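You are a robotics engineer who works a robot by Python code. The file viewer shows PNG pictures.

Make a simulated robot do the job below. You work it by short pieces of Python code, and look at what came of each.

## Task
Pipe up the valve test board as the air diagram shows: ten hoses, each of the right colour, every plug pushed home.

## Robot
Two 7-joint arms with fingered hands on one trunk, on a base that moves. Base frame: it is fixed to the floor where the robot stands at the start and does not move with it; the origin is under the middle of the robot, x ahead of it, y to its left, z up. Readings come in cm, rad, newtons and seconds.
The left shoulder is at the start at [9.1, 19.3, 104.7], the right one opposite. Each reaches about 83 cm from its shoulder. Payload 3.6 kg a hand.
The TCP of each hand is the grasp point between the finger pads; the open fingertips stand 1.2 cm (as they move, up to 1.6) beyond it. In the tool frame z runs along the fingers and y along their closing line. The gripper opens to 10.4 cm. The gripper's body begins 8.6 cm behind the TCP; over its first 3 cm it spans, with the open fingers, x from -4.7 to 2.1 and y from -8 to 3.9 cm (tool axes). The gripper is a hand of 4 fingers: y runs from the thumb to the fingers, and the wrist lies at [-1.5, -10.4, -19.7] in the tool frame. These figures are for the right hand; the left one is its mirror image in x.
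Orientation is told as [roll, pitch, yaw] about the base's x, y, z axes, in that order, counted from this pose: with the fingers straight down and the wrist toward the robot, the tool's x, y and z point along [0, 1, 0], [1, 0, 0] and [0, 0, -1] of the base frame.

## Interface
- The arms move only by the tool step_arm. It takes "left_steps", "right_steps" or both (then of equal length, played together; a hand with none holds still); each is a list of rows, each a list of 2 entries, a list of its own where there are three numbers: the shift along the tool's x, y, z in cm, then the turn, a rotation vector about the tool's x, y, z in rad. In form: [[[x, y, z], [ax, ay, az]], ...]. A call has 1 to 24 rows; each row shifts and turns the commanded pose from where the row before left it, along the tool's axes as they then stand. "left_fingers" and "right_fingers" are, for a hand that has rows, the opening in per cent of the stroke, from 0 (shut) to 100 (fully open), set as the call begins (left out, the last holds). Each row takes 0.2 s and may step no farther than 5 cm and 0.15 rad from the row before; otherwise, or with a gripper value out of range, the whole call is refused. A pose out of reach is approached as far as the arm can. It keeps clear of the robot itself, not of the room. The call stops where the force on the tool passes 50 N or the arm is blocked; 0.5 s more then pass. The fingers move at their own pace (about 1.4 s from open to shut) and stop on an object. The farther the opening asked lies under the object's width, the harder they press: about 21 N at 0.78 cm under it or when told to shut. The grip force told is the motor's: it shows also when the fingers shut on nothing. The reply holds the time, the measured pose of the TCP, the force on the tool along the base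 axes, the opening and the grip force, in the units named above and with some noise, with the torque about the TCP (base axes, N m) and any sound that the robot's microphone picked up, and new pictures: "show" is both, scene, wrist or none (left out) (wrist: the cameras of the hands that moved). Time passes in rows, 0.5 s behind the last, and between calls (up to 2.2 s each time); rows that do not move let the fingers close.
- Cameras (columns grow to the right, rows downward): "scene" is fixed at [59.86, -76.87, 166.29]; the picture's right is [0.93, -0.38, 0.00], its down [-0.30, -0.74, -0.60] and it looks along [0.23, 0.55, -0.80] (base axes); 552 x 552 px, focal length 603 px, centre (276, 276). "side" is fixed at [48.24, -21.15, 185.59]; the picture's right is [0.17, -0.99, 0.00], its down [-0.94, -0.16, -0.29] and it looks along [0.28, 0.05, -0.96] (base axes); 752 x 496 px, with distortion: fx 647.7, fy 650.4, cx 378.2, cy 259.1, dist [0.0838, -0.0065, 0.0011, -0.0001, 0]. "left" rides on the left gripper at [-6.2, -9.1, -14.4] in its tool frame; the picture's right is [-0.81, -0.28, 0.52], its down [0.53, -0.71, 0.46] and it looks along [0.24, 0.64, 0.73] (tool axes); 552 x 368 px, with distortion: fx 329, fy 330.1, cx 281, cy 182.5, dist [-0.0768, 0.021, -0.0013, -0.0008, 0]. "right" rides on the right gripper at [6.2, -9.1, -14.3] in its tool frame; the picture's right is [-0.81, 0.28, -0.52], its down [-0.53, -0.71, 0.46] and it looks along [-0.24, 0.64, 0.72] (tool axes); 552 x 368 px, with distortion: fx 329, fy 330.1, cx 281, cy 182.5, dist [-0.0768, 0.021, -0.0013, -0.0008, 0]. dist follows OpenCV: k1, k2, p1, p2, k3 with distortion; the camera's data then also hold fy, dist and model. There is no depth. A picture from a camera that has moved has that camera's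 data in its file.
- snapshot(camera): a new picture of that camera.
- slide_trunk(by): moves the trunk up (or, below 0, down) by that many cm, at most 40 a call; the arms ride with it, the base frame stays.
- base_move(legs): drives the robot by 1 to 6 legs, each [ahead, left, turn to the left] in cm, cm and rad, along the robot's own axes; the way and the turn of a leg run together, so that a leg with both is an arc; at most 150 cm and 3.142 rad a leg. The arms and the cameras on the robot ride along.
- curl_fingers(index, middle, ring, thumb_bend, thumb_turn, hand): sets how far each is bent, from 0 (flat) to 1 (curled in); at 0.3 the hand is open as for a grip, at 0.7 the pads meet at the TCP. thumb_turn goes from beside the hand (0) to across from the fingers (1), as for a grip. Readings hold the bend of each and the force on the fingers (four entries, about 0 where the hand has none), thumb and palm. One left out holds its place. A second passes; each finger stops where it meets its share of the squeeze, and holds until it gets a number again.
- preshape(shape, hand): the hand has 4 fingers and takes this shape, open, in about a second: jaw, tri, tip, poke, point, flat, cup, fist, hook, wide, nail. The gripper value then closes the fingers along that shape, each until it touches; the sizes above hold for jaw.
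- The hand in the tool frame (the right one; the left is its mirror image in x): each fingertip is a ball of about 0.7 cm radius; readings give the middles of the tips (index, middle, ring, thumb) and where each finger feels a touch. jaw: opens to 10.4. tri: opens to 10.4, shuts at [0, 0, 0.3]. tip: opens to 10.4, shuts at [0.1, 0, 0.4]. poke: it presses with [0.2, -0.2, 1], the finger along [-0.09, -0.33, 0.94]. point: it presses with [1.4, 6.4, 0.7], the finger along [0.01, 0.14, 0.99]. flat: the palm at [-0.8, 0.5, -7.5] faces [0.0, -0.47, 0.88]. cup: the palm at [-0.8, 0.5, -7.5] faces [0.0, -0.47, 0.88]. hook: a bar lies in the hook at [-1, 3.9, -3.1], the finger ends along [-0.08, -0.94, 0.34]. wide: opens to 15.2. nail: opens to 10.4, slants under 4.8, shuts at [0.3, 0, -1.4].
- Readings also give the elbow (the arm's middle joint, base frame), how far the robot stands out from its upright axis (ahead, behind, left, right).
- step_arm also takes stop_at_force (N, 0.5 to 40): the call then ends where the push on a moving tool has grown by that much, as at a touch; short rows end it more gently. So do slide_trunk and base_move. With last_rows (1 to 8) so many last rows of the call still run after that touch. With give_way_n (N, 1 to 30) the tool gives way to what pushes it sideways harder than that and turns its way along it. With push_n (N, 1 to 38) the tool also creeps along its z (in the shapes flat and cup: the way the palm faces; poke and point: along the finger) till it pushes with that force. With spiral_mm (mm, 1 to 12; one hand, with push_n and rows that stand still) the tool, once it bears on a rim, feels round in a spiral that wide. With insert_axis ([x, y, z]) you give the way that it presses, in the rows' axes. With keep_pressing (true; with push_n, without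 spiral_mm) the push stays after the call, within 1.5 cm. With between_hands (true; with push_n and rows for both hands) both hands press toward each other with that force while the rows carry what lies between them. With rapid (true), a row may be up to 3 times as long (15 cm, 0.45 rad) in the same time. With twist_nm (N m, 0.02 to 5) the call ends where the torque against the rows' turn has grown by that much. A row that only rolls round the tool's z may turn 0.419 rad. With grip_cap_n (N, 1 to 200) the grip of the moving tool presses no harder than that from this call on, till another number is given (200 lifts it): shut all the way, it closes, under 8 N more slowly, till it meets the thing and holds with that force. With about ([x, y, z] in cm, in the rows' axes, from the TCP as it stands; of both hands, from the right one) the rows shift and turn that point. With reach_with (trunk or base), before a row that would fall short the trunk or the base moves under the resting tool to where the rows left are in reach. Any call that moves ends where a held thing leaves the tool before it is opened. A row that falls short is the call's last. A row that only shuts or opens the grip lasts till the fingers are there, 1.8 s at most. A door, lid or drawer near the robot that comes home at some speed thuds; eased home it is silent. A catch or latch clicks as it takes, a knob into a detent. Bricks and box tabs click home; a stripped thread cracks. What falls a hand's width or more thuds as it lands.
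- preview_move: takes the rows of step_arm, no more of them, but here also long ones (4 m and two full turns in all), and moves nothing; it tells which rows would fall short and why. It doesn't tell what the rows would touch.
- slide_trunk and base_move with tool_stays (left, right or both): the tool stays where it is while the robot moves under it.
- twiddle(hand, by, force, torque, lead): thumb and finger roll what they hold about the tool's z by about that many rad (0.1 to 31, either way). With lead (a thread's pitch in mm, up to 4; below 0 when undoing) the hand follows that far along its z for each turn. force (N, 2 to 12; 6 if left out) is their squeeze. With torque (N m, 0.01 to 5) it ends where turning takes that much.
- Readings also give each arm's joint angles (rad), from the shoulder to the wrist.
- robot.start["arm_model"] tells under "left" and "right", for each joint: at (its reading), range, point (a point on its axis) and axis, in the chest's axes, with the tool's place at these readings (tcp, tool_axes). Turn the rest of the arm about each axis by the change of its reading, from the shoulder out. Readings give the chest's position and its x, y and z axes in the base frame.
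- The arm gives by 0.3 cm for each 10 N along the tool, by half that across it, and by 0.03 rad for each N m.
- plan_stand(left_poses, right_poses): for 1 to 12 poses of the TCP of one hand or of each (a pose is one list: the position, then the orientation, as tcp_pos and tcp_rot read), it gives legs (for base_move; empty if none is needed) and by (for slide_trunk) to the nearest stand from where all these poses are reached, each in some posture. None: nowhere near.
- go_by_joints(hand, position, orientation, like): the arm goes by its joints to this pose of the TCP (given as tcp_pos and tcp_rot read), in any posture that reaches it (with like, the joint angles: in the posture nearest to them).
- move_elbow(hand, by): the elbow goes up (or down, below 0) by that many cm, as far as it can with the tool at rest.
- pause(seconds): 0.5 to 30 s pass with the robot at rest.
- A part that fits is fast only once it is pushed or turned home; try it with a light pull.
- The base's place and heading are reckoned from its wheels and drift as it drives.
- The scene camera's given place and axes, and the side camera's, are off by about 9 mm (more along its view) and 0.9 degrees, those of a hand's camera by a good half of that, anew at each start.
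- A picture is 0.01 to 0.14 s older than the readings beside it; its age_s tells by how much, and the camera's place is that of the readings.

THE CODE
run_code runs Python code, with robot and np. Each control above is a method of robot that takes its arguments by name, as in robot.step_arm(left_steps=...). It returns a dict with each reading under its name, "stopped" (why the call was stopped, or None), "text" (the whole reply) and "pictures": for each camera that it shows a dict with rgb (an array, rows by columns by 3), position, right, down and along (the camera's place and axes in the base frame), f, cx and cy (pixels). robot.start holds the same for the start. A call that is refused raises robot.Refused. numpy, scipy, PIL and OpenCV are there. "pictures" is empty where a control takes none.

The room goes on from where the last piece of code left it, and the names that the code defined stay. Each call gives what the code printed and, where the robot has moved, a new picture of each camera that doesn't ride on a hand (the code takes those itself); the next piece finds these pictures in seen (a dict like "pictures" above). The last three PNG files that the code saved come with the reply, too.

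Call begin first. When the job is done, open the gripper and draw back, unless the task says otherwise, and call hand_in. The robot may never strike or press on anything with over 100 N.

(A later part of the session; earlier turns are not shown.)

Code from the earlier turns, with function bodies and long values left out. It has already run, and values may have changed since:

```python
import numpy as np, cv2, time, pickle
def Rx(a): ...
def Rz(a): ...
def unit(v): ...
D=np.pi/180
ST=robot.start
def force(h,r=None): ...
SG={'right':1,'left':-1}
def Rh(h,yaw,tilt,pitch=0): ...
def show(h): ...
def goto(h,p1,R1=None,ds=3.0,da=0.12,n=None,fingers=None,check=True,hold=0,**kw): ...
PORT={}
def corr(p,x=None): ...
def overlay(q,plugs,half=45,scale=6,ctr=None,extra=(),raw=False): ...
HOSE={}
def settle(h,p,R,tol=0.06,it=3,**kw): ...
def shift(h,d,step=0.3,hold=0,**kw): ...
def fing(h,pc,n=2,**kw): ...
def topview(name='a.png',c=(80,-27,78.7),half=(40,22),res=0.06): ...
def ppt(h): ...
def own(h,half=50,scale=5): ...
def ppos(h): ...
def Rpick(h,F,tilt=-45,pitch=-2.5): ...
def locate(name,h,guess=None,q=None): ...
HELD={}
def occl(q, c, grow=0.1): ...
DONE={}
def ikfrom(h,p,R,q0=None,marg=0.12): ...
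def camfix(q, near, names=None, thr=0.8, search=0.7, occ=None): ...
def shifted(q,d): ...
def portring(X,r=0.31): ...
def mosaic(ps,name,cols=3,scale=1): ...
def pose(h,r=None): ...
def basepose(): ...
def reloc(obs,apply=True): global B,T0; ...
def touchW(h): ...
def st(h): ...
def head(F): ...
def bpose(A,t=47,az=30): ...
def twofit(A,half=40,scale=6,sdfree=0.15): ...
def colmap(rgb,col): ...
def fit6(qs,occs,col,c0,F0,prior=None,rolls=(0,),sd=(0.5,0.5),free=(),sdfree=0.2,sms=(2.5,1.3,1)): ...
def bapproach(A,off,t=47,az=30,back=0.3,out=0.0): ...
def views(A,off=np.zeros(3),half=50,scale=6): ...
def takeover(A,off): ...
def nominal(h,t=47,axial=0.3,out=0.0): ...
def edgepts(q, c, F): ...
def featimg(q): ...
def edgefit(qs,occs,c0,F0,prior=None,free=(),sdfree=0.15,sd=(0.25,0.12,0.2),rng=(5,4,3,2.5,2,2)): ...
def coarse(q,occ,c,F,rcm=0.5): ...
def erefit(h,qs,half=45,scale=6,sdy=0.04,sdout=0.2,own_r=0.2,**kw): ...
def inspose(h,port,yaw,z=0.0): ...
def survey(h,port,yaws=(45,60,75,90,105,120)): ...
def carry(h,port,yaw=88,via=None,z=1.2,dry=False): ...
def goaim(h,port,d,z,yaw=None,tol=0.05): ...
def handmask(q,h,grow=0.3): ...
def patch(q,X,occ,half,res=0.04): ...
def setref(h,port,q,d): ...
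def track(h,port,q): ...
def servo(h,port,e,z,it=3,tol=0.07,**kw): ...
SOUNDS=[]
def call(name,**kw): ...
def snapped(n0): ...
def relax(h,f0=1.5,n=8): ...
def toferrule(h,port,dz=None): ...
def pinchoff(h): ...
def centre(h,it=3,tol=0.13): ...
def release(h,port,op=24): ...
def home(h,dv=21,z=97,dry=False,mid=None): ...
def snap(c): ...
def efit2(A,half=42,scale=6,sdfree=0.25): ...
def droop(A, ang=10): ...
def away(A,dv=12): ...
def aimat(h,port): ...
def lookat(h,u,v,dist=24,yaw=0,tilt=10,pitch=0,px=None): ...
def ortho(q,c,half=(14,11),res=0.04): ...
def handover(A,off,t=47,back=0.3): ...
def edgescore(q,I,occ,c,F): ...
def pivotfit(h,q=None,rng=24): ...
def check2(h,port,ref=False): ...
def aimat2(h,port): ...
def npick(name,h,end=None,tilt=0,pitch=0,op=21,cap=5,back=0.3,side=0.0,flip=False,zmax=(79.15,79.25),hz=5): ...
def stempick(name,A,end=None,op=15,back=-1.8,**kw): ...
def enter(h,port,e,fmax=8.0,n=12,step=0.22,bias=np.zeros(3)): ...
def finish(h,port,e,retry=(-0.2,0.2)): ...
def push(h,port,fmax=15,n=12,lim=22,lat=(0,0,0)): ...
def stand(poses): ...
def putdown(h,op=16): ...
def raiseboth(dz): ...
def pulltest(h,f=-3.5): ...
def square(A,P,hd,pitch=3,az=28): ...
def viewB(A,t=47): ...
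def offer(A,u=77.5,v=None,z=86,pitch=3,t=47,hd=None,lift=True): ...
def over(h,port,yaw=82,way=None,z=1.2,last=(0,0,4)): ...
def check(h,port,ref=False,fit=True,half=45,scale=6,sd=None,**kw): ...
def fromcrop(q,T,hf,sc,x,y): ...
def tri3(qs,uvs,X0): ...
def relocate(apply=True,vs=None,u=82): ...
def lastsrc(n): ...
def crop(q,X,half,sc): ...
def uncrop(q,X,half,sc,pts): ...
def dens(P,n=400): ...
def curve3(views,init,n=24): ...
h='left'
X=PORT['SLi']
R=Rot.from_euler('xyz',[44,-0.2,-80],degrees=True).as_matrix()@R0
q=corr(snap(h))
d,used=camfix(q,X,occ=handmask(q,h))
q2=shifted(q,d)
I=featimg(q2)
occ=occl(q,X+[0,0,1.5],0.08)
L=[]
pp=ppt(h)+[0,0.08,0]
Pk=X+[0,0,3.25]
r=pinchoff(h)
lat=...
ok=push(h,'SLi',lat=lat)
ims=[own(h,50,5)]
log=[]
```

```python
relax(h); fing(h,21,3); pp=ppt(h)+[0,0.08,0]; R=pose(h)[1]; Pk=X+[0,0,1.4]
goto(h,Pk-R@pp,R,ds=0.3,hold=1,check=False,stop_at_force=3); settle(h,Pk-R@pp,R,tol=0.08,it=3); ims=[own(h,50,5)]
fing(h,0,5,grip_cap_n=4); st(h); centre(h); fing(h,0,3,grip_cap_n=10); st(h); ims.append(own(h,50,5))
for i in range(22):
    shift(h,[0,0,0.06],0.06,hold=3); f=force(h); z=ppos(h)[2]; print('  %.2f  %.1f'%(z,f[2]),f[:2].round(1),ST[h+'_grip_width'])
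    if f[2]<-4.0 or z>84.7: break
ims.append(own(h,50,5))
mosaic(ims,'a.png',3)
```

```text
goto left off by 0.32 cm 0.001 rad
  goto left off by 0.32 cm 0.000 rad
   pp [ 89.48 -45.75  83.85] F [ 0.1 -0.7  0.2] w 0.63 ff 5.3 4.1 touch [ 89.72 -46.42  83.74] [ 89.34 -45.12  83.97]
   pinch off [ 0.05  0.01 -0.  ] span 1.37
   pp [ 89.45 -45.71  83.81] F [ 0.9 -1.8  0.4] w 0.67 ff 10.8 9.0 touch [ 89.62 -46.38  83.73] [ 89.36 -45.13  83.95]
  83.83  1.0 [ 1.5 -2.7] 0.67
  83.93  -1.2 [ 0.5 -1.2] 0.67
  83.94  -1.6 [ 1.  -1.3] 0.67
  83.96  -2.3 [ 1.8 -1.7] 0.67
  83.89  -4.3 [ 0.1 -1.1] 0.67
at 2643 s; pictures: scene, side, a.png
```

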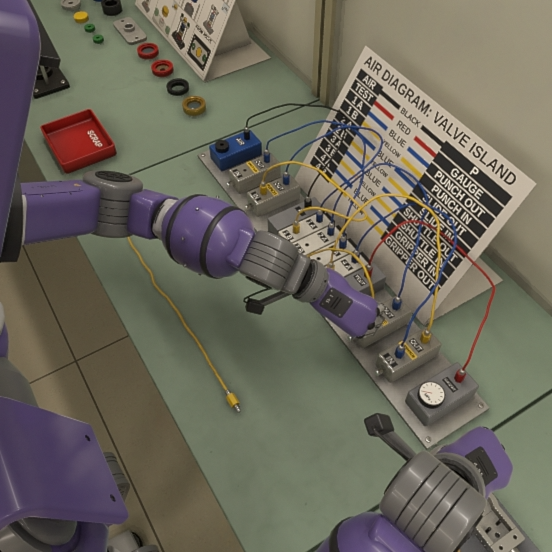

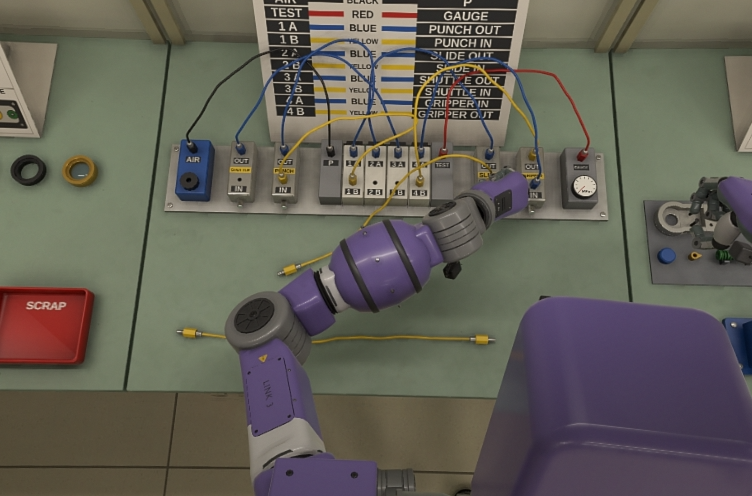

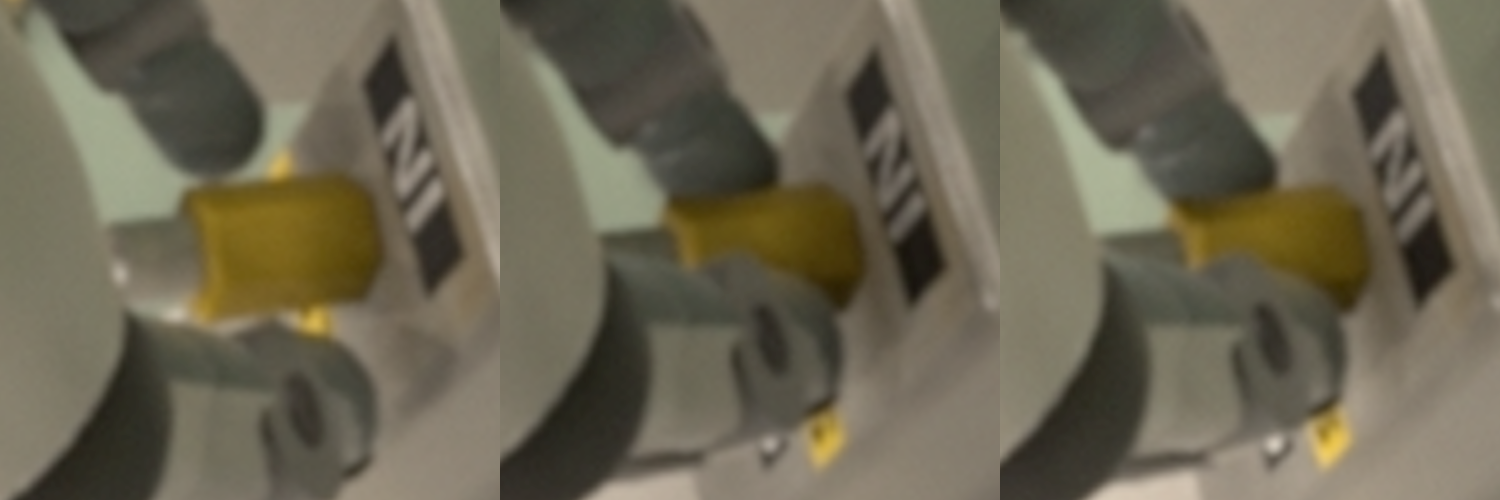

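```python
for i in range(14):
    shift(h,[0,0,0.05],0.05,hold=3); f=force(h); z=ppos(h)[2]; print('  %.2f  %.1f'%(z,f[2]),f[:2].round(1),ST[h+'_grip_width'])
    if f[2]<-7.0 or z>84.45: break
ims=[own(h,50,5)]
for i in range(6):
    if force(h)[2]>-0.7: break
    shift(h,[0,0,-0.1],0.05,hold=3); st(h)
ims.append(own(h,50,5)); mosaic(ims,'a.png',3); print(SOUNDS[-1])
```

```text
83.92  -5.7 [ 0.5 -1.5] 0.67
  83.92  -6.1 [ 0.7 -1.3] 0.67
  83.93  -7.9 [ 0.8 -2.3] 0.67
   pp [ 89.63 -45.76  83.93] F [ 0.8 -2.2 -5.6] w 0.67 ff 10.3 8.2 touch [ 89.94 -46.38  83.84] [ 89.5  -45.21  83.98]
   pp [ 89.62 -45.69  83.97] F [ 0.7 -2.2 -4.2] w 0.52 ff 10.4 8.0 touch [ 89.89 -46.42  83.81] [ 89.5  -45.22  83.98]
   pp [ 89.5  -45.71  83.94] F [ 0.3 -1.3 -1.8] w 0.5 ff 10.6 8.7 touch [ 89.67 -46.45  83.8 ] [ 89.34 -45.17  84.06]
   pp [ 89.52 -45.75  83.88] F [ 0.3 -1.   1.7] w 0.5 ff 10.6 9.5 touch [ 89.7  -46.45  83.82] [ 89.39 -45.21  83.96]
(2554.3, 'heard: snap')
at 2650 s; pictures: scene, side, a.png
```

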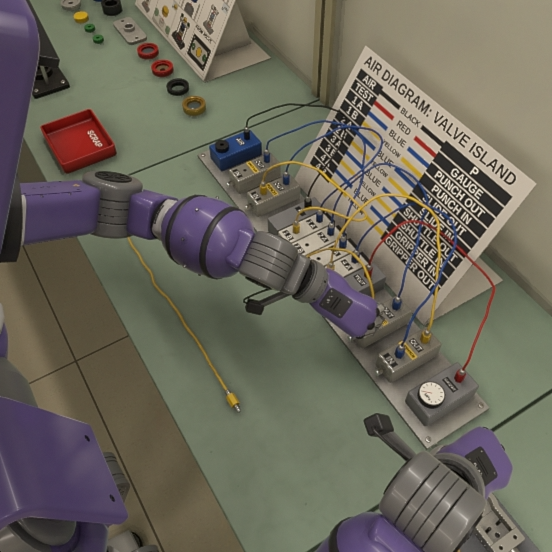

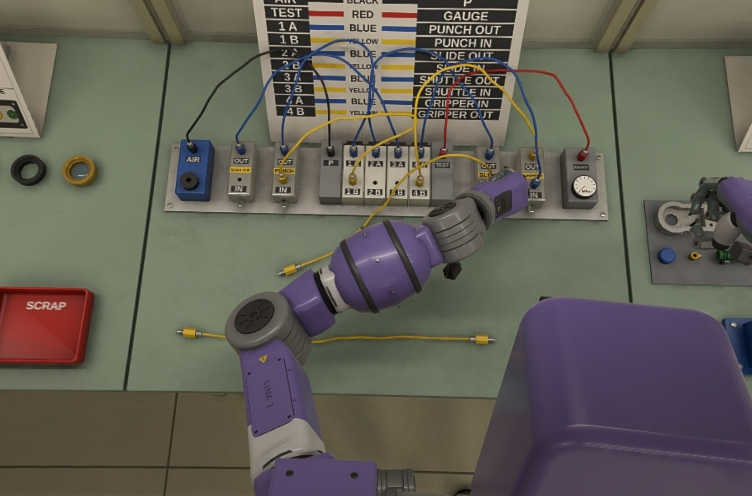

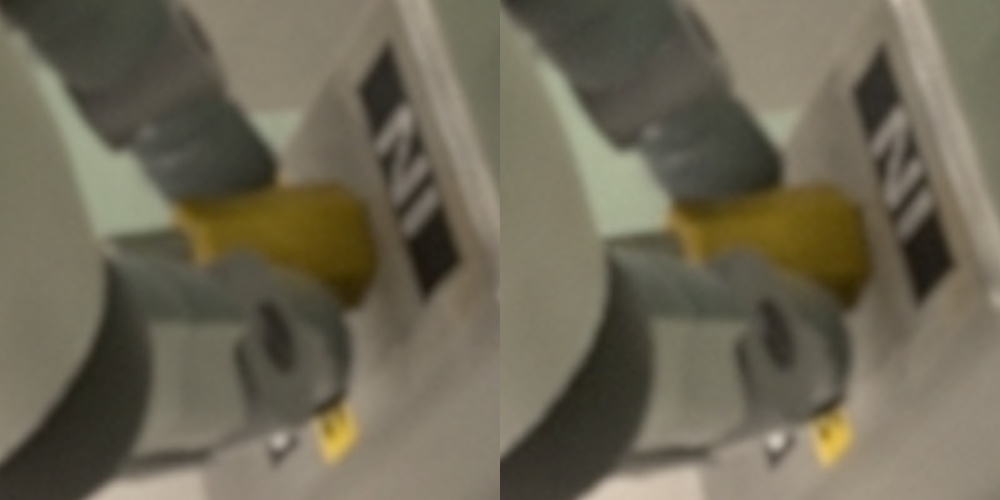

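```python
src='''
def release(h,port,op=24):
    relax(h); fing(h,op,3); DONE[port]=HELD.pop(h)['name']; R=pose(h)[1]; b=-unit(R[:,2]*[1,1,0])
    shift(h,b*2.6+[0,0,max(2.0,87.3-ppos(h)[2])],0.6,hold=1,stop_at_force=5); q=corr(snap(h)); X=PORT[port]
    im=overlay(q,[],40,6,ctr=X+[0,0,1],raw=True)
    shift(h,b*4+[0,0,5],1.3,stop_at_force=6); show(h); return im
'''
open('lib54.py','w').write(src); exec(src)
for i in range(5):
    shift(h,[0,0,-0.1],0.05,hold=2); st(h)
    if force(h)[2]>7: break
im=release('left','SLi',op=22); home('left',dv=31,z=96,mid=(76,-32,99))
mosaic([im],'a.png',1)
```

```text
pp [ 89.64 -45.85  83.83] F [ 0.3 -1.4  2.8] w 0.5 ff 11.1 9.2 touch [ 89.86 -46.61  83.68] [ 89.49 -45.33  84.04]
   pp [ 89.63 -45.86  83.8 ] F [-0.4 -1.5  4. ] w 0.5 ff 11.1 9.4 touch [ 89.77 -46.56  83.72] [ 89.58 -45.35  83.95]
   pp [ 89.6  -45.72  83.73] F [-0.6 -1.8  5.4] w 0.5 ff 11.2 9.6 touch [ 89.86 -46.42  83.62] [ 89.55 -45.19  83.9 ]
   pp [ 89.61 -45.73  83.73] F [-0.7 -1.5  6. ] w 0.5 ff 11.2 9.8 touch [ 89.78 -46.46  83.62] [ 89.61 -45.16  83.87]
   pp [ 89.57 -45.74  83.69] F [-0.7 -1.2  6.7] w 0.62 ff 11.9 10.6 touch [ 89.65 -46.38  83.62] [ 89.49 -45.13  83.78]
left pos [ 82.91 -46.75  92.49] tilt,pitch,yaw [ 43.8  -0.1 -80.6] F [-0.2  0.1  0.7] w 2.26 gf 0.1 q [ 1.49  0.43 -1.13  2.01  0.5  -1.19 -0.27]
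left pos [ 79.93 -10.52  96.39] tilt,pitch,yaw [-15.   -0.1   0.4] F [-0.6  0.3  0.4] w 2.26 gf 0.1 q [ 0.92  0.96  0.02  1.98  1.1  -1.5   0.48]
at 2668 s; pictures: scene, side, a.png
```

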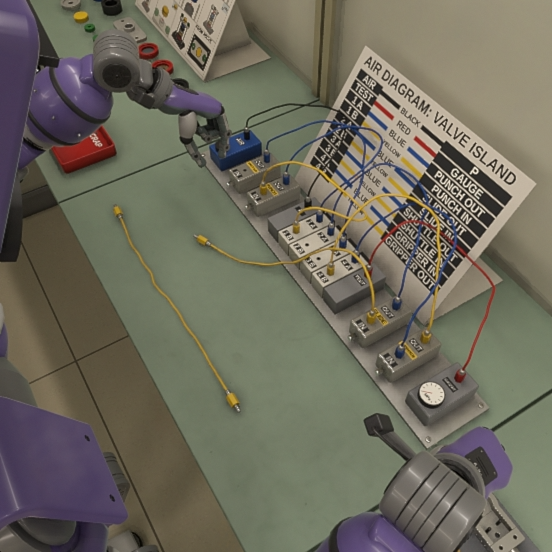

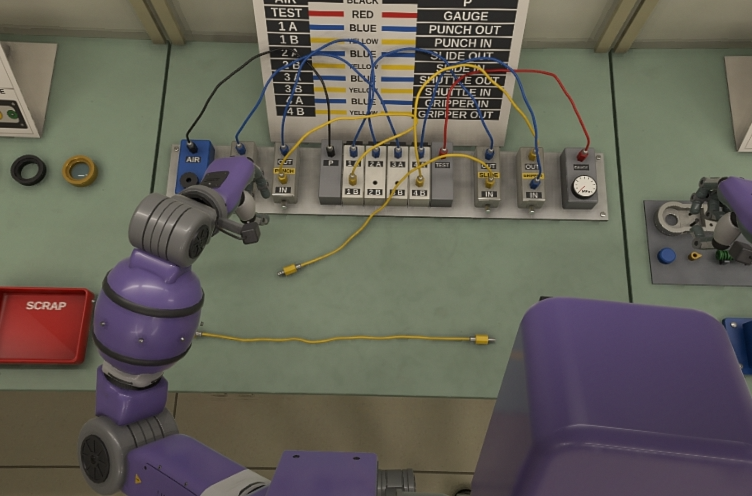

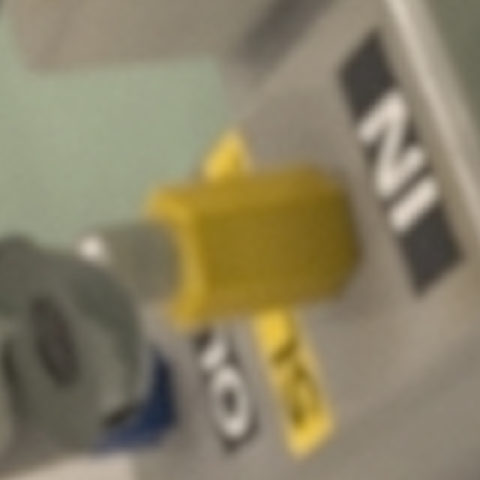

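```python
print(basepose())
goto('left',[79,-16,97],Rh('left',0,15,0)); goto('right',[78,-68,97],Rh('right',0,15,0))
(bu,bv),hd=basepose(); dvec=np.array([28.3-bu,-21-bv]); a=hd*D; leg=[dvec[0]*np.cos(a)+dvec[1]*np.sin(a),-dvec[0]*np.sin(a)+dvec[1]*np.cos(a),0]; print(leg)
r=call('base_move',legs=[leg]); print(r['stopped']); relocate(); print(basepose()); show('left'); show('right')
topview('b.png',c=(78,-22,78.7),half=(34,22),res=0.06)
```

```text
(array([ 28.28, -41.53]), np.float64(-0.37))
[np.float64(-0.11257645087567286), np.float64(20.529701082643857), 0]
None
left ['SHi', '2B', '3B']
right ['2B', '3B']
left ['2B', '3B']
right ['SHi', '2B', '3B']
reloc du -0.05 dv 0.14 yaw 0.01 deg, n 10
    left 5 mean res [ 0.02 -0.03] sd [0.04 0.01]
    right 5 mean res [-0.01  0.05] sd [0.03 0.09]
(array([ 28.69, -20.47]), np.float64(-0.47))
left pos [81.86 -7.36 96.39] tilt,pitch,yaw [-14.8 -10.1  -9.9] F [ 0.  -0.4  0.2] w 2.26 gf 0.1 q [ 1.1   0.67 -0.34  2.16  0.79 -1.47  0.64]
right pos [ 82.04 -35.1   94.65] tilt,pitch,yaw [ 15.2 -10.    9.9] F [0.3 0.4 0.1] w 1.68 gf 0.0 q [ 1.02  0.51 -0.22  2.12  0.71 -1.52  0.48]
at 2674 s; pictures: scene, side, a.png, b.png
```

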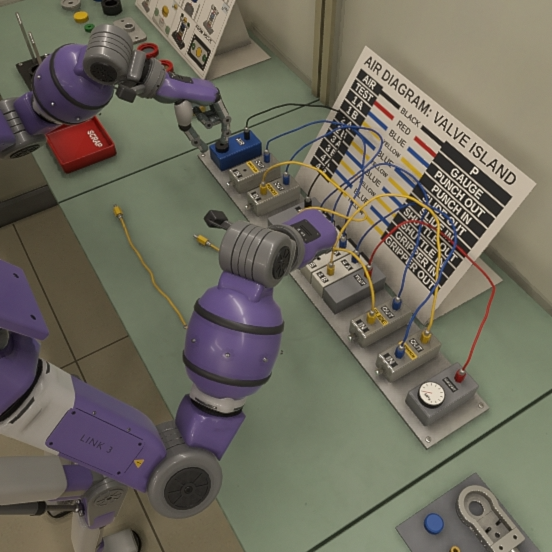

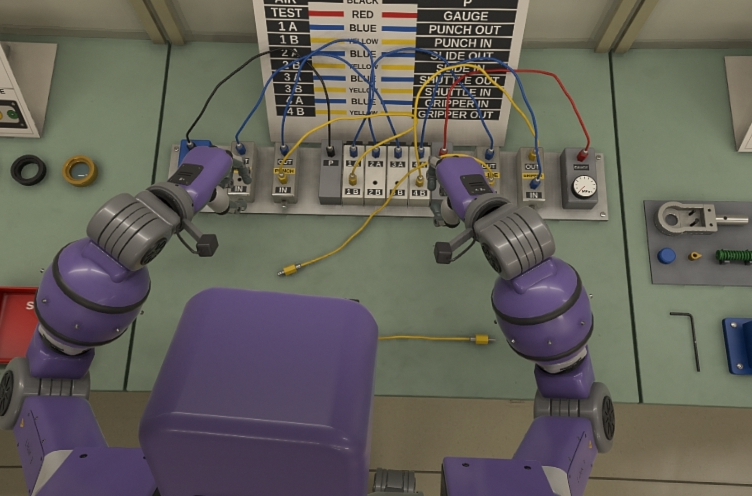

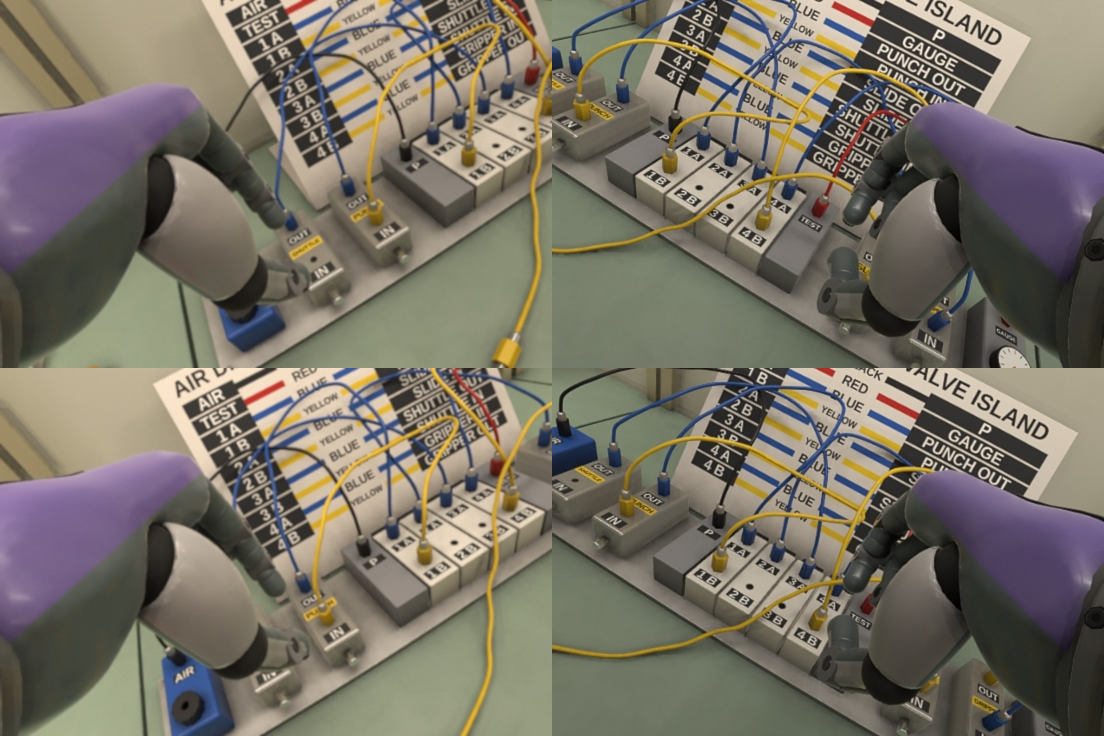

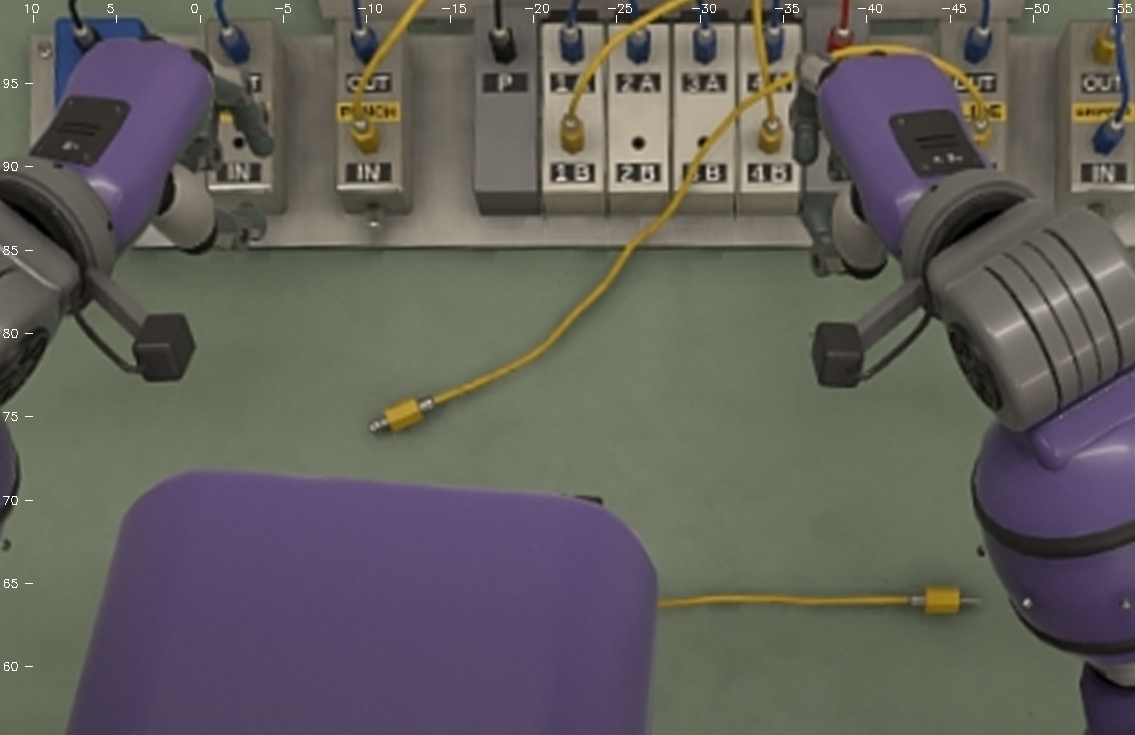

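```python
q=corr(snap('side')); c,F=locate('y4','left',(75.1,-12.1,113),q=q)
R=Rpick('left',F,0,0); P=c+1.85*F[:,2]; pp=np.array([0.25*SG['left'],0,-1.45]); qq=[ikfrom('left',P+[0,0,dz]-R@pp,R) for dz in(0,4)]; print(qq,ST['chest position'])
if qq[1] is None or qq[1][3]>2.38:
    r=call('slide_trunk',by=5,tool_stays='both'); print(r['stopped'],ST['chest position'])
goto('right',[77,-37,97],Rh('right',0,20,0))
ims=[stempick('y4','left',hz=4)]
off,i2=offer('left',u=77.5,v=-10,z=86.5,hd=95)
print(off); mosaic(ims+i2,'a.png',3); show('left');show('right')
```

```text
y4 left [ 75.21 -12.22  78.64] heading 112.3 e 0.17
[array([ 0.848,  0.424, -0.779,  2.102, -0.067, -1.785,  1.17 ]), array([ 0.78 ,  0.252, -0.586,  2.177, -0.192, -1.887,  0.908])] [36.95, -15.95, 115.68]
   pick clearance 7.20
   own-cam offset [-0.13 -0.02  0.  ] dhead 1.2 e 0.21
   touch tips z [78.78 78.9 ] mid off [ 0.05 -0.04  0.2 ]
   shut tips z [78.73 78.92]
  left w 0.11 gf 5.1 ff 4.0 4.0 tips [-0.39  0.55 -1.3 ] [-0.15 -1.   -1.5 ] touch [[-0.43, 0.11, -1.36], [-0.28, -0.43, -1.39]] F [-0.3  0.   0.1]
  left w 0.06 gf 8.0 ff 6.3 6.4 tips [-0.42  0.51 -1.37] [-0.15 -1.   -1.5 ] touch [[-0.33, 0.07, -1.38], [-0.27, -0.52, -1.37]] F [ 0.1  0.  -0.1]
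  left w 0.00 gf 7.8 ff 6.3 6.6 tips [-0.42  0.51 -1.37] [-0.32 -1.07 -1.46] touch [[-0.39, 0.08, -1.35], [-0.25, -0.42, -1.29]] F [ 0.1 -0.3 -0.2]
   fit left ang -101.2 ydev 4.4 | axial -1.74 out -0.02 y -0.08 | off-flat 28.2 e 0.0058 [0.49]
   B path [9.2, ('i2', 56), 4.89]
   az 28 armclear 5.7
   fit left ang -101.6 ydev 4.3 | axial -1.74 out -0.04 y -0.09 | off-flat 28.2 e 0.0058 pitch 4.6 B offset [ 0.04 -0.11 -0.04] [0.39 0.39]
   efit left ang -102.5 ydev 1.0 | axial -1.69 out 0.10 y 0.02 | off-flat -29.8 e 0.34 n 125 pitch 5.6 head 94.0 B offset [ 0.08 -0.14 -0.01]
[ 0.079 -0.135 -0.012]
left pos [77.66 -8.32 85.08] tilt,pitch,yaw [-6.9  0.1  5. ] F [-0.2  0.2 -0.2] w 0.0 gf 8.4 q [ 0.95  0.58 -0.56  2.2   0.37 -1.65  0.91]
right pos [ 75.9  -15.34  89.45] tilt,pitch,yaw [ 48.  -27.7  -1.7] F [-0.1  0.4 -0.1] w 2.2 gf 0.1 q [ 0.53  0.22 -0.52  2.19  0.22 -0.7   0.74]
at 2698 s; pictures: scene, side, a.png
```

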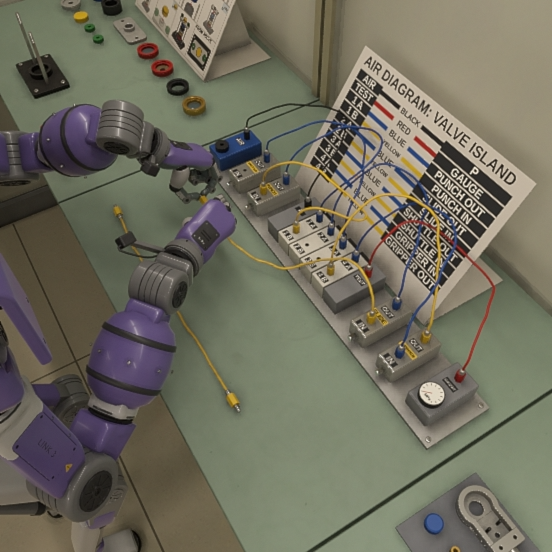

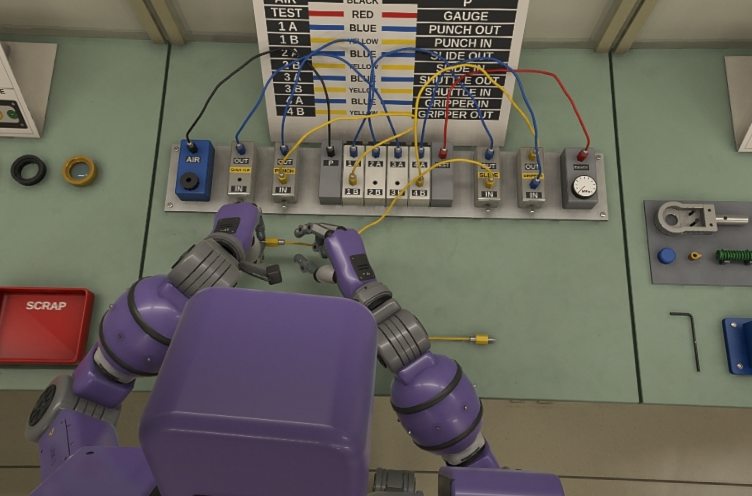

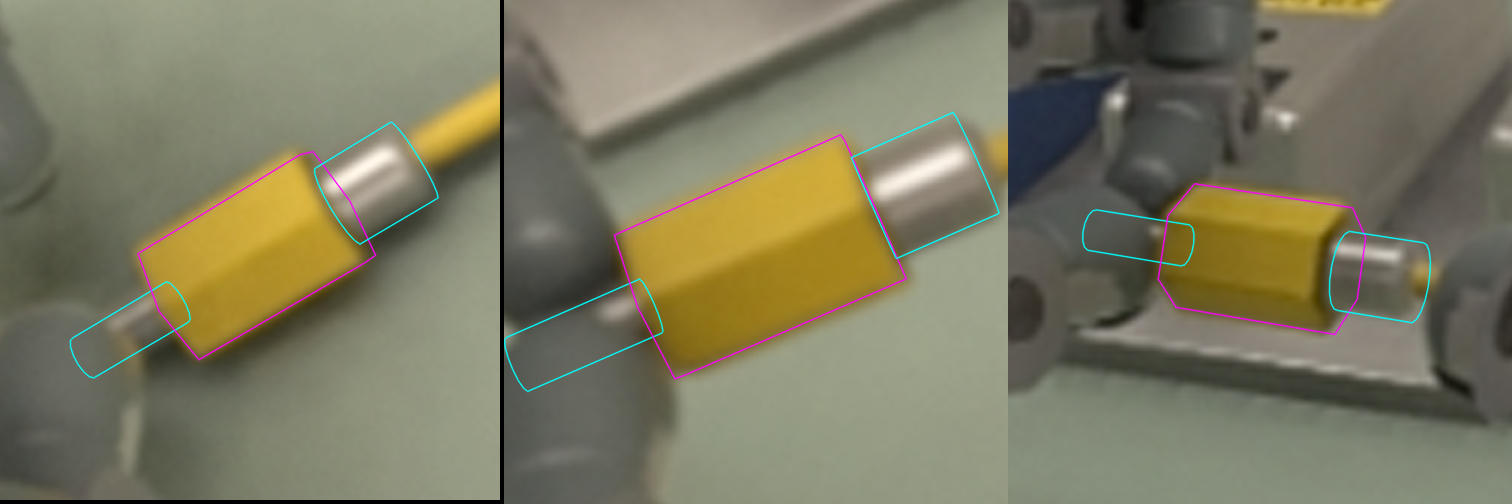

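```python
ims=handover('left',off,t=45)
away('left'); show('left')
survey('right','2B',(74,80,86,92))
mosaic(ims[-4:],'a.png',4); show('right')
```

```text
az 30 clear (0.75, 'i0', 'i0') (6.44, 't0', 0)
   efit left ang -102.0 ydev 1.7 | axial -1.67 out 0.17 y 0.03 | off-flat 29.0 e 0.38 n 110 pitch 5.0 head 93.3 B offset [ 0.1  -0.1   0.08]
   B off [-0.11  0.16 -0.05] ang 1.5
   efit left ang -101.6 ydev 2.1 | axial -1.67 out 0.18 y 0.04 | off-flat 28.7 e 0.31 n 117 pitch 4.6 head 92.9 B offset [ 0.08 -0.16 -0.02]
   B off [ 0.04  0.13 -0.06] ang 2.0
   armclear 2.7
  right w 0.71 gf 2.8 ff 4.4 4.4 tips [0.12 1.08 0.41] [-0.02 -1.35  0.31] touch [[0.08, 0.59, 0.47], [0.0, -0.71, 0.32]] F [ 0.   0.1 -0. ]
  left w 0.00 gf 7.3 ff 6.2 6.6 tips [-0.42  0.51 -1.37] [-0.32 -1.07 -1.46] touch [[-0.37, 0.2, -1.27], [-0.29, -0.5, -1.3]] F [-0.1  0.  -0.2]
  right w 0.46 gf 9.3 ff 9.3 9.4 tips [0.22 1.02 0.57] [-0.03 -1.21  0.38] touch [[0.16, 0.58, 0.4], [-0.05, -0.69, 0.4]] F [-0.2 -0.  -0.1]
  right w 0.36 gf 8.9 ff 9.6 9.6 tips [0.22 1.02 0.57] [ 0.05 -1.15  0.45] touch [[0.24, 0.58, 0.49], [0.09, -0.66, 0.42]] F [-0.4 -0.5 -0.7]
   efit right ang 44.0 ydev -5.4 | axial 0.22 out -0.09 y 0.05 | off-flat 1.7 e 0.44 n 114 [array([-0.05,  0.28, -0.01])]
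left pos [78.82  5.75 95.08] tilt,pitch,yaw [-14.8   0.1   4.8] F [-0.1 -0.6  0.2] w 1.64 gf 0.0 q [ 0.91  0.89 -0.05  2.13  0.95 -1.56  0.69]
74 (0.49, 'i1', 28) (0.49, 'i1', 28) (0.3, 'm2', 38) [ 1.46  0.67 -1.22  1.82  0.49 -0.73 -0.22] [ 1.59  0.7  -1.4   1.82  0.44 -0.67 -0.06]
80 (0.66, 'i1', 28) (0.66, 'i1', 28) (0.63, 'm2', 38) [ 1.55  0.72 -1.34  1.79  0.63 -0.59 -0.32] [ 1.62  0.73 -1.42  1.79  0.6  -0.56 -0.24]
86 (0.83, 'i1', 28) (0.83, 'i1', 28) (0.83, 'i1', 37) [ 1.7   0.75 -1.51  1.75  0.81 -0.43 -0.43] [ 1.67  0.75 -1.48  1.75  0.83 -0.44 -0.46]
92 (0.94, 't0', 1) (1.02, 'i1', 28) (1.02, 'i1', 37) [ 1.94  0.74 -1.84  1.7   1.04 -0.21 -0.54] [ 1.76  0.76 -1.59  1.7   1.15 -0.33 -0.77]
right pos [ 77.55 -11.    86.38] tilt,pitch,yaw [ 51.3 -30.    0.6] F [ 0.  -0.4  0.3] w 0.38 gf 9.1 q [ 0.59  0.18 -0.6   1.96  0.27 -0.48  0.68]
at 2712 s; pictures: scene, side, a.png
```

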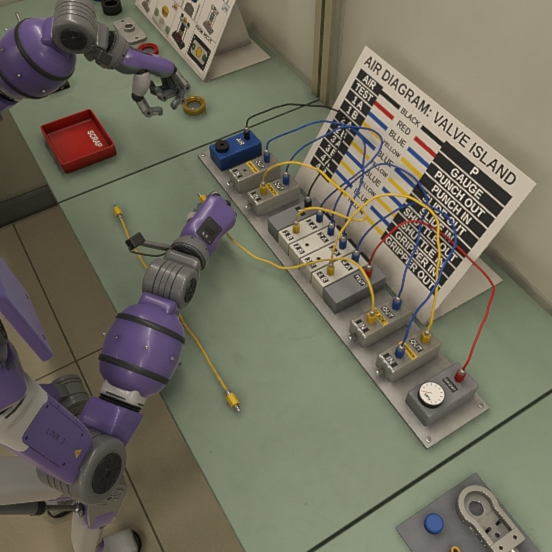

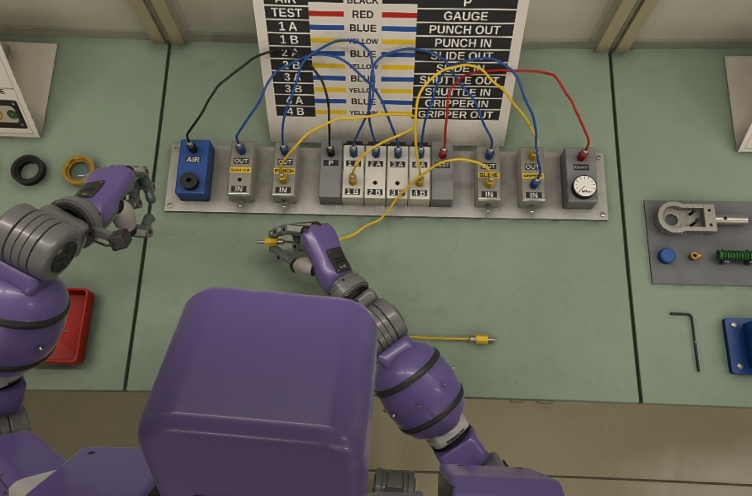

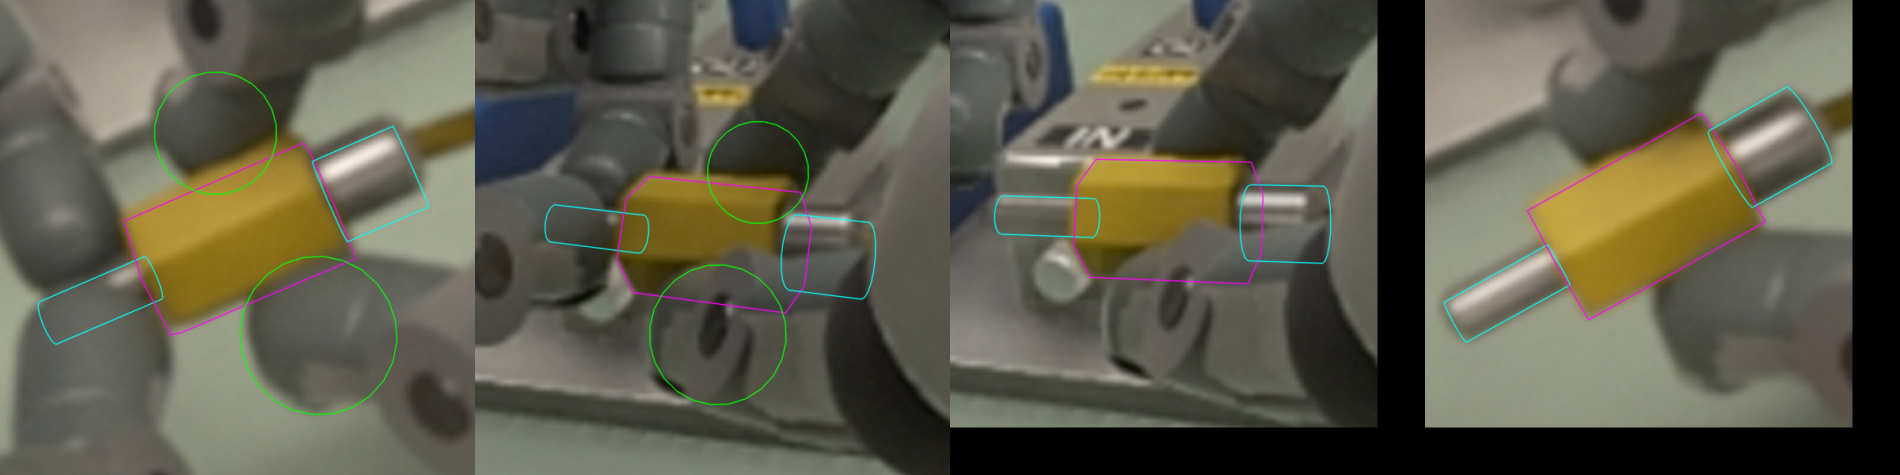

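```python
ims=over('right','2B',84,[((80,-14,96),0.2),((84,-19,104),0.6),((88.5,-25.5,103),1),((87.8,-27.2,92),1)],last=(-1.2,-0.4,1.5))
e,d,i2=aimat('right','2B'); print(e,d)
mosaic(ims+i2,'a.png',3)
```

```text
path [0.85, ('m2', 38), 17.4]
  right w 0.44 gf 9.0 ff 9.8 9.8 tips [0.22 1.03 0.49] [-0.03 -1.22  0.29] touch [[0.19, 0.6, 0.4], [0.03, -0.68, 0.39]] F [ 0.1 -0.  -0.5]
right pos [ 89.58 -26.21  86.77] tilt,pitch,yaw [-43.9  -5.6  84.1] F [ 0.1 -0.  -0.5] w 0.44 gf 9.0 q [ 1.39  0.68 -1.06  1.78  0.84 -0.67 -0.69]
   pivot [(0.475, np.float64(0.0), 0.1, 0), (0.47, np.float64(-2.0), 0.1, 0), (0.467, np.float64(-6.0), 0, -0.075)]
   efit right ang 43.9 ydev -6.9 | axial 0.37 out -0.08 y 0.05 | off-flat -1.3 e 0.59 n 59 []
   pivoted -0.1, kept -0.0
   efit right ang 42.6 ydev -7.2 | axial 0.30 out -0.07 y 0.07 | off-flat -0.9 e 0.55 n 54 []
   cam shift [0.06 0.   0.05] ['2B', '3B'] tip-port [-0.09  0.02  1.31] axis [-0.005 -0.044 -0.999]
   efit right ang 44.2 ydev -7.4 | axial 0.33 out -0.05 y 0.05 | off-flat -2.5 e 0.47 n 56 []
   cam shift [0.   0.07 0.08] 0.96 tip-port [-0.07  0.04  0.19] axis [-0.004 -0.029 -1.   ]
[-0.072  0.038  0.19 ] [0.004 0.07  0.079]
at 2724 s; pictures: scene, side, a.png
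```

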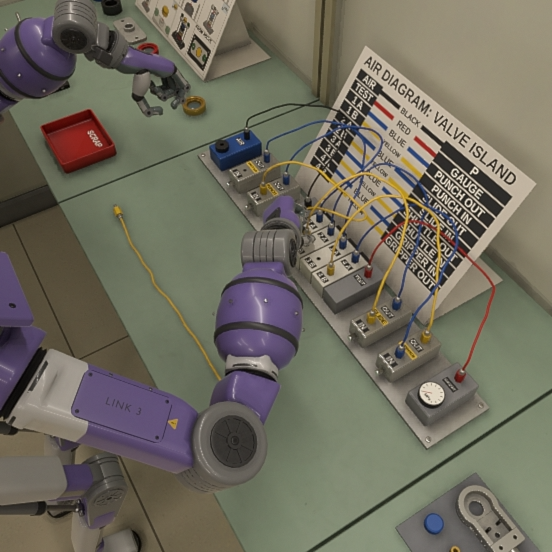

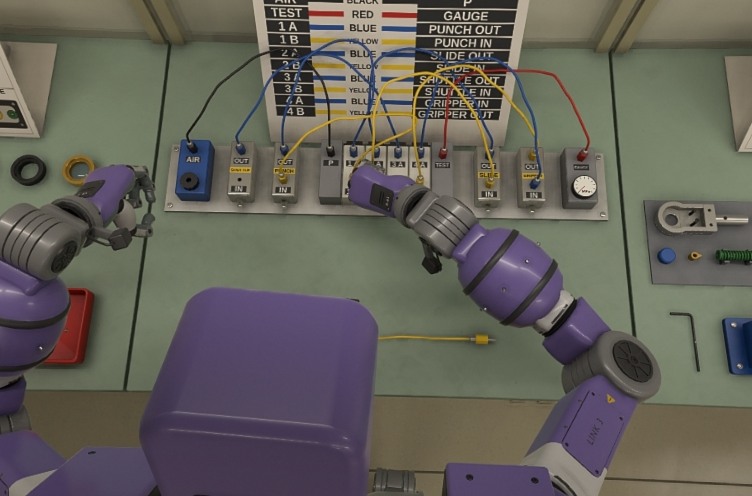

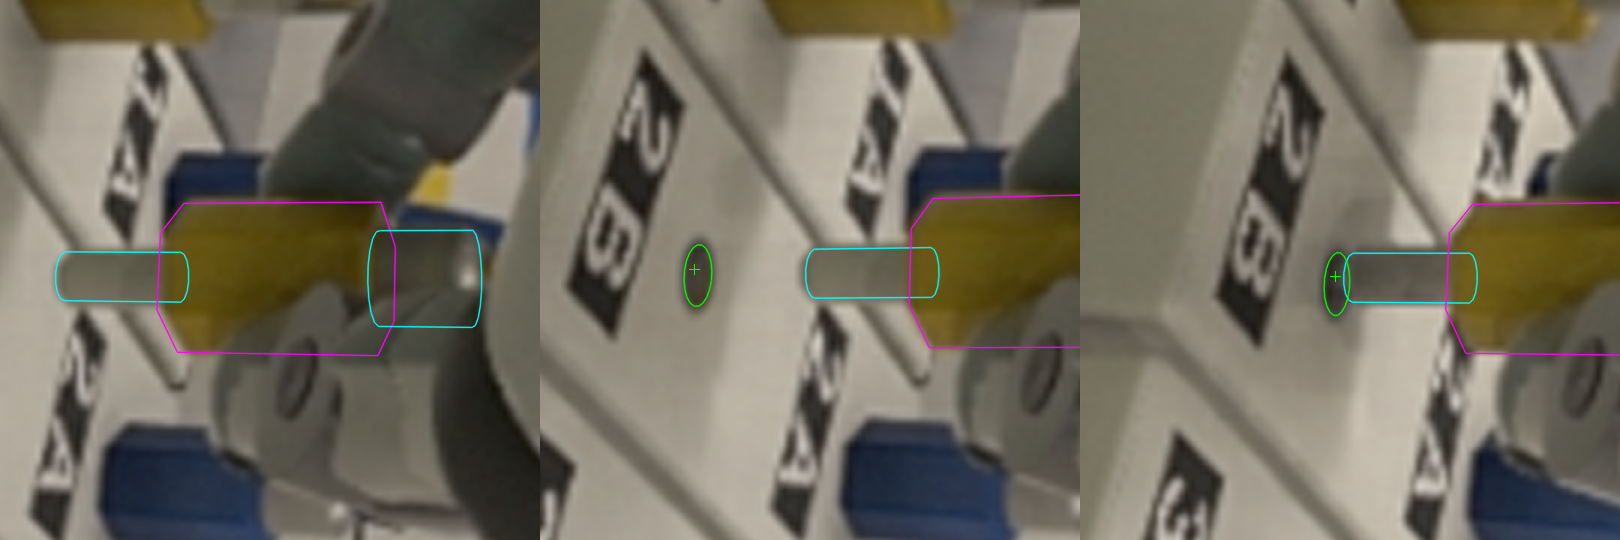

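```python
ok,ims=finish('right','2B',e); print(ok,SOUNDS[-2:])
if ok:
    ims.append(release('right','2B',op=18)); home('right',dv=28,z=97,mid=(76,-36,98))
mosaic(ims,'a.png',5)
```

```text
tip [ 0.04 -0.02 -0.03] F [ 0.1 -0.6  1.4] w 0.44 0.97
   tip [ 0.08  0.03 -0.27] F [ 0.1 -1.3  1.8] w 0.44 0.96
   tip [ 0.01 -0.06 -0.34] F [-0.4 -0.1  3.5] w 0.44 0.96
   tip [-0.03 -0.09 -0.53] F [-0.1 -0.7  3.2] w 0.44 0.96
   tip [-0.01 -0.12 -0.64] F [-0.2 -0.3  4.9] w 0.44 0.95
   tip [-0.03 -0.1  -0.71] F [-0.4 -0.9  6.8] w 0.44 0.96
   tip [-0.04 -0.12 -0.78] F [ 0.2 -1.3  7.8] w 0.45 0.96
   tip [-0.02 -0.16 -0.9 ] F [-0.5 -0.4 10.6] w 0.45 0.95
   pp [ 89.56 -26.56  85.31] F [-0.   0.6  0.9] w 0.59 ff 5.0 2.7 touch [ 89.62 -25.99  84.93] [ 89.46 -27.01  85.08]
   pinch off [-0.03  0.    0.  ] span 1.04
   pp [ 89.69 -26.55  85.43] F [-1.   0.8  6. ] w 0.58 ff 10.0 8.0 touch [ 89.81 -25.85  85.16] [ 89.69 -26.93  85.33]
   pp [ 89.58 -26.38  85.42] F [-0.5  0.1  9.5] w 0.58 ff 11.2 9.4 touch [ 89.59 -25.69  85.02] [ 89.53 -26.83  85.22]
  [ heard: snap ]
   pp [ 89.65 -26.51  85.18] F [-0.6  1.   9.6] w 0.5 ff 11.1 9.1 touch [ 89.83 -25.93  84.94] [ 89.75 -26.96  85.  ]
   pp [ 89.62 -26.4   84.99] F [-0.7 -0.6 11. ] w 0.55 ff 10.8 10.7 touch [ 89.74 -25.76  84.63] [ 89.55 -26.91  84.83]
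   pp [ 89.59 -26.44  84.95] F [ 0.7 -0.2 13.9] w 0.59 ff 12.9 10.5 touch [ 89.61 -25.76  84.57] [ 89.54 -26.94  84.71]
True [(2554.3, 'heard: snap'), (2746.9, 'heard: snap')]
right pos [ 82.86 -26.38  92.59] tilt,pitch,yaw [-44.6  -5.8  84. ] F [ 0.4 -0.3 -0.6] w 1.93 gf 0.0 q [ 1.35  0.8  -0.97  2.14  0.75 -0.87 -0.49]
right pos [ 80.21 -48.5   97.49] tilt,pitch,yaw [14.8  0.2 -0. ] F [-0.2 -1.3 -0.3] w 1.93 gf 0.1 q [ 1.05  0.91 -0.12  2.02  1.06 -1.56  0.58]
at 2764 s; pictures: scene, side, a.png
```

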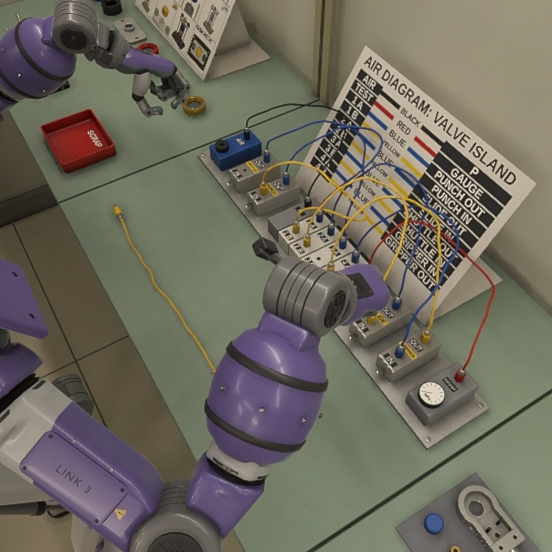

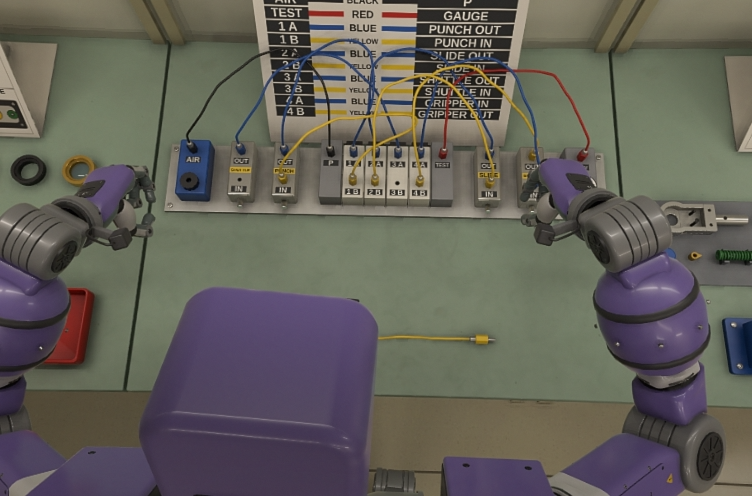

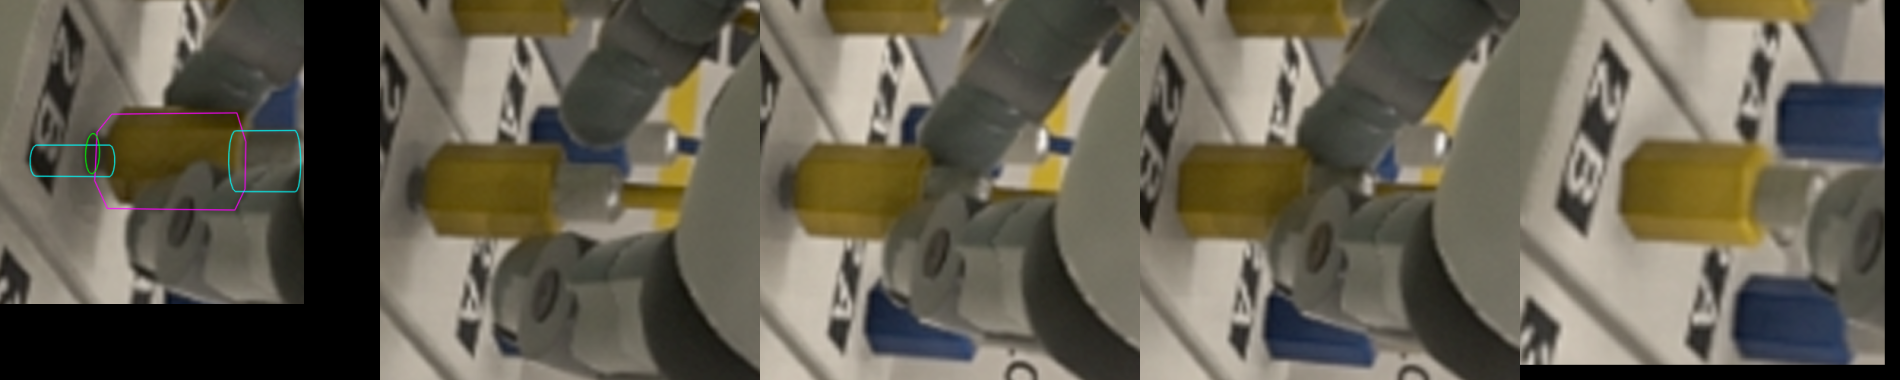

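```python
r=call('slide_trunk',by=13,tool_stays='both'); print(r['stopped'],ST['chest position'])
qc=corr(snap('scene')); qs=corr(snap('side')); c,F=locate('y3','left',(64.1,3.5,88),q=qc)
mosaic([overlay(qc,[(c,F)],30,8),overlay(qs,[(c,F)],30,8)],'a.png',2)
R=Rpick('left',F,0,0); P=c+1.85*F[:,2]; pp=np.array([0.25*SG['left'],0,-1.45]); print([ikfrom('left',P+[0,0,dz]-R@pp,R) for dz in(0,4)])
```

```text
None [31.96, -16.61, 129.36]
   y3 left [64.13  3.31 78.64] heading 84.6 e 0.15
[array([-0.033,  0.708, -0.289,  1.871,  0.286, -0.782,  0.475]), array([-0.048,  0.776, -0.253,  2.006,  0.325, -0.883,  0.517])]
at 2767 s; pictures: scene, side, a.png
```

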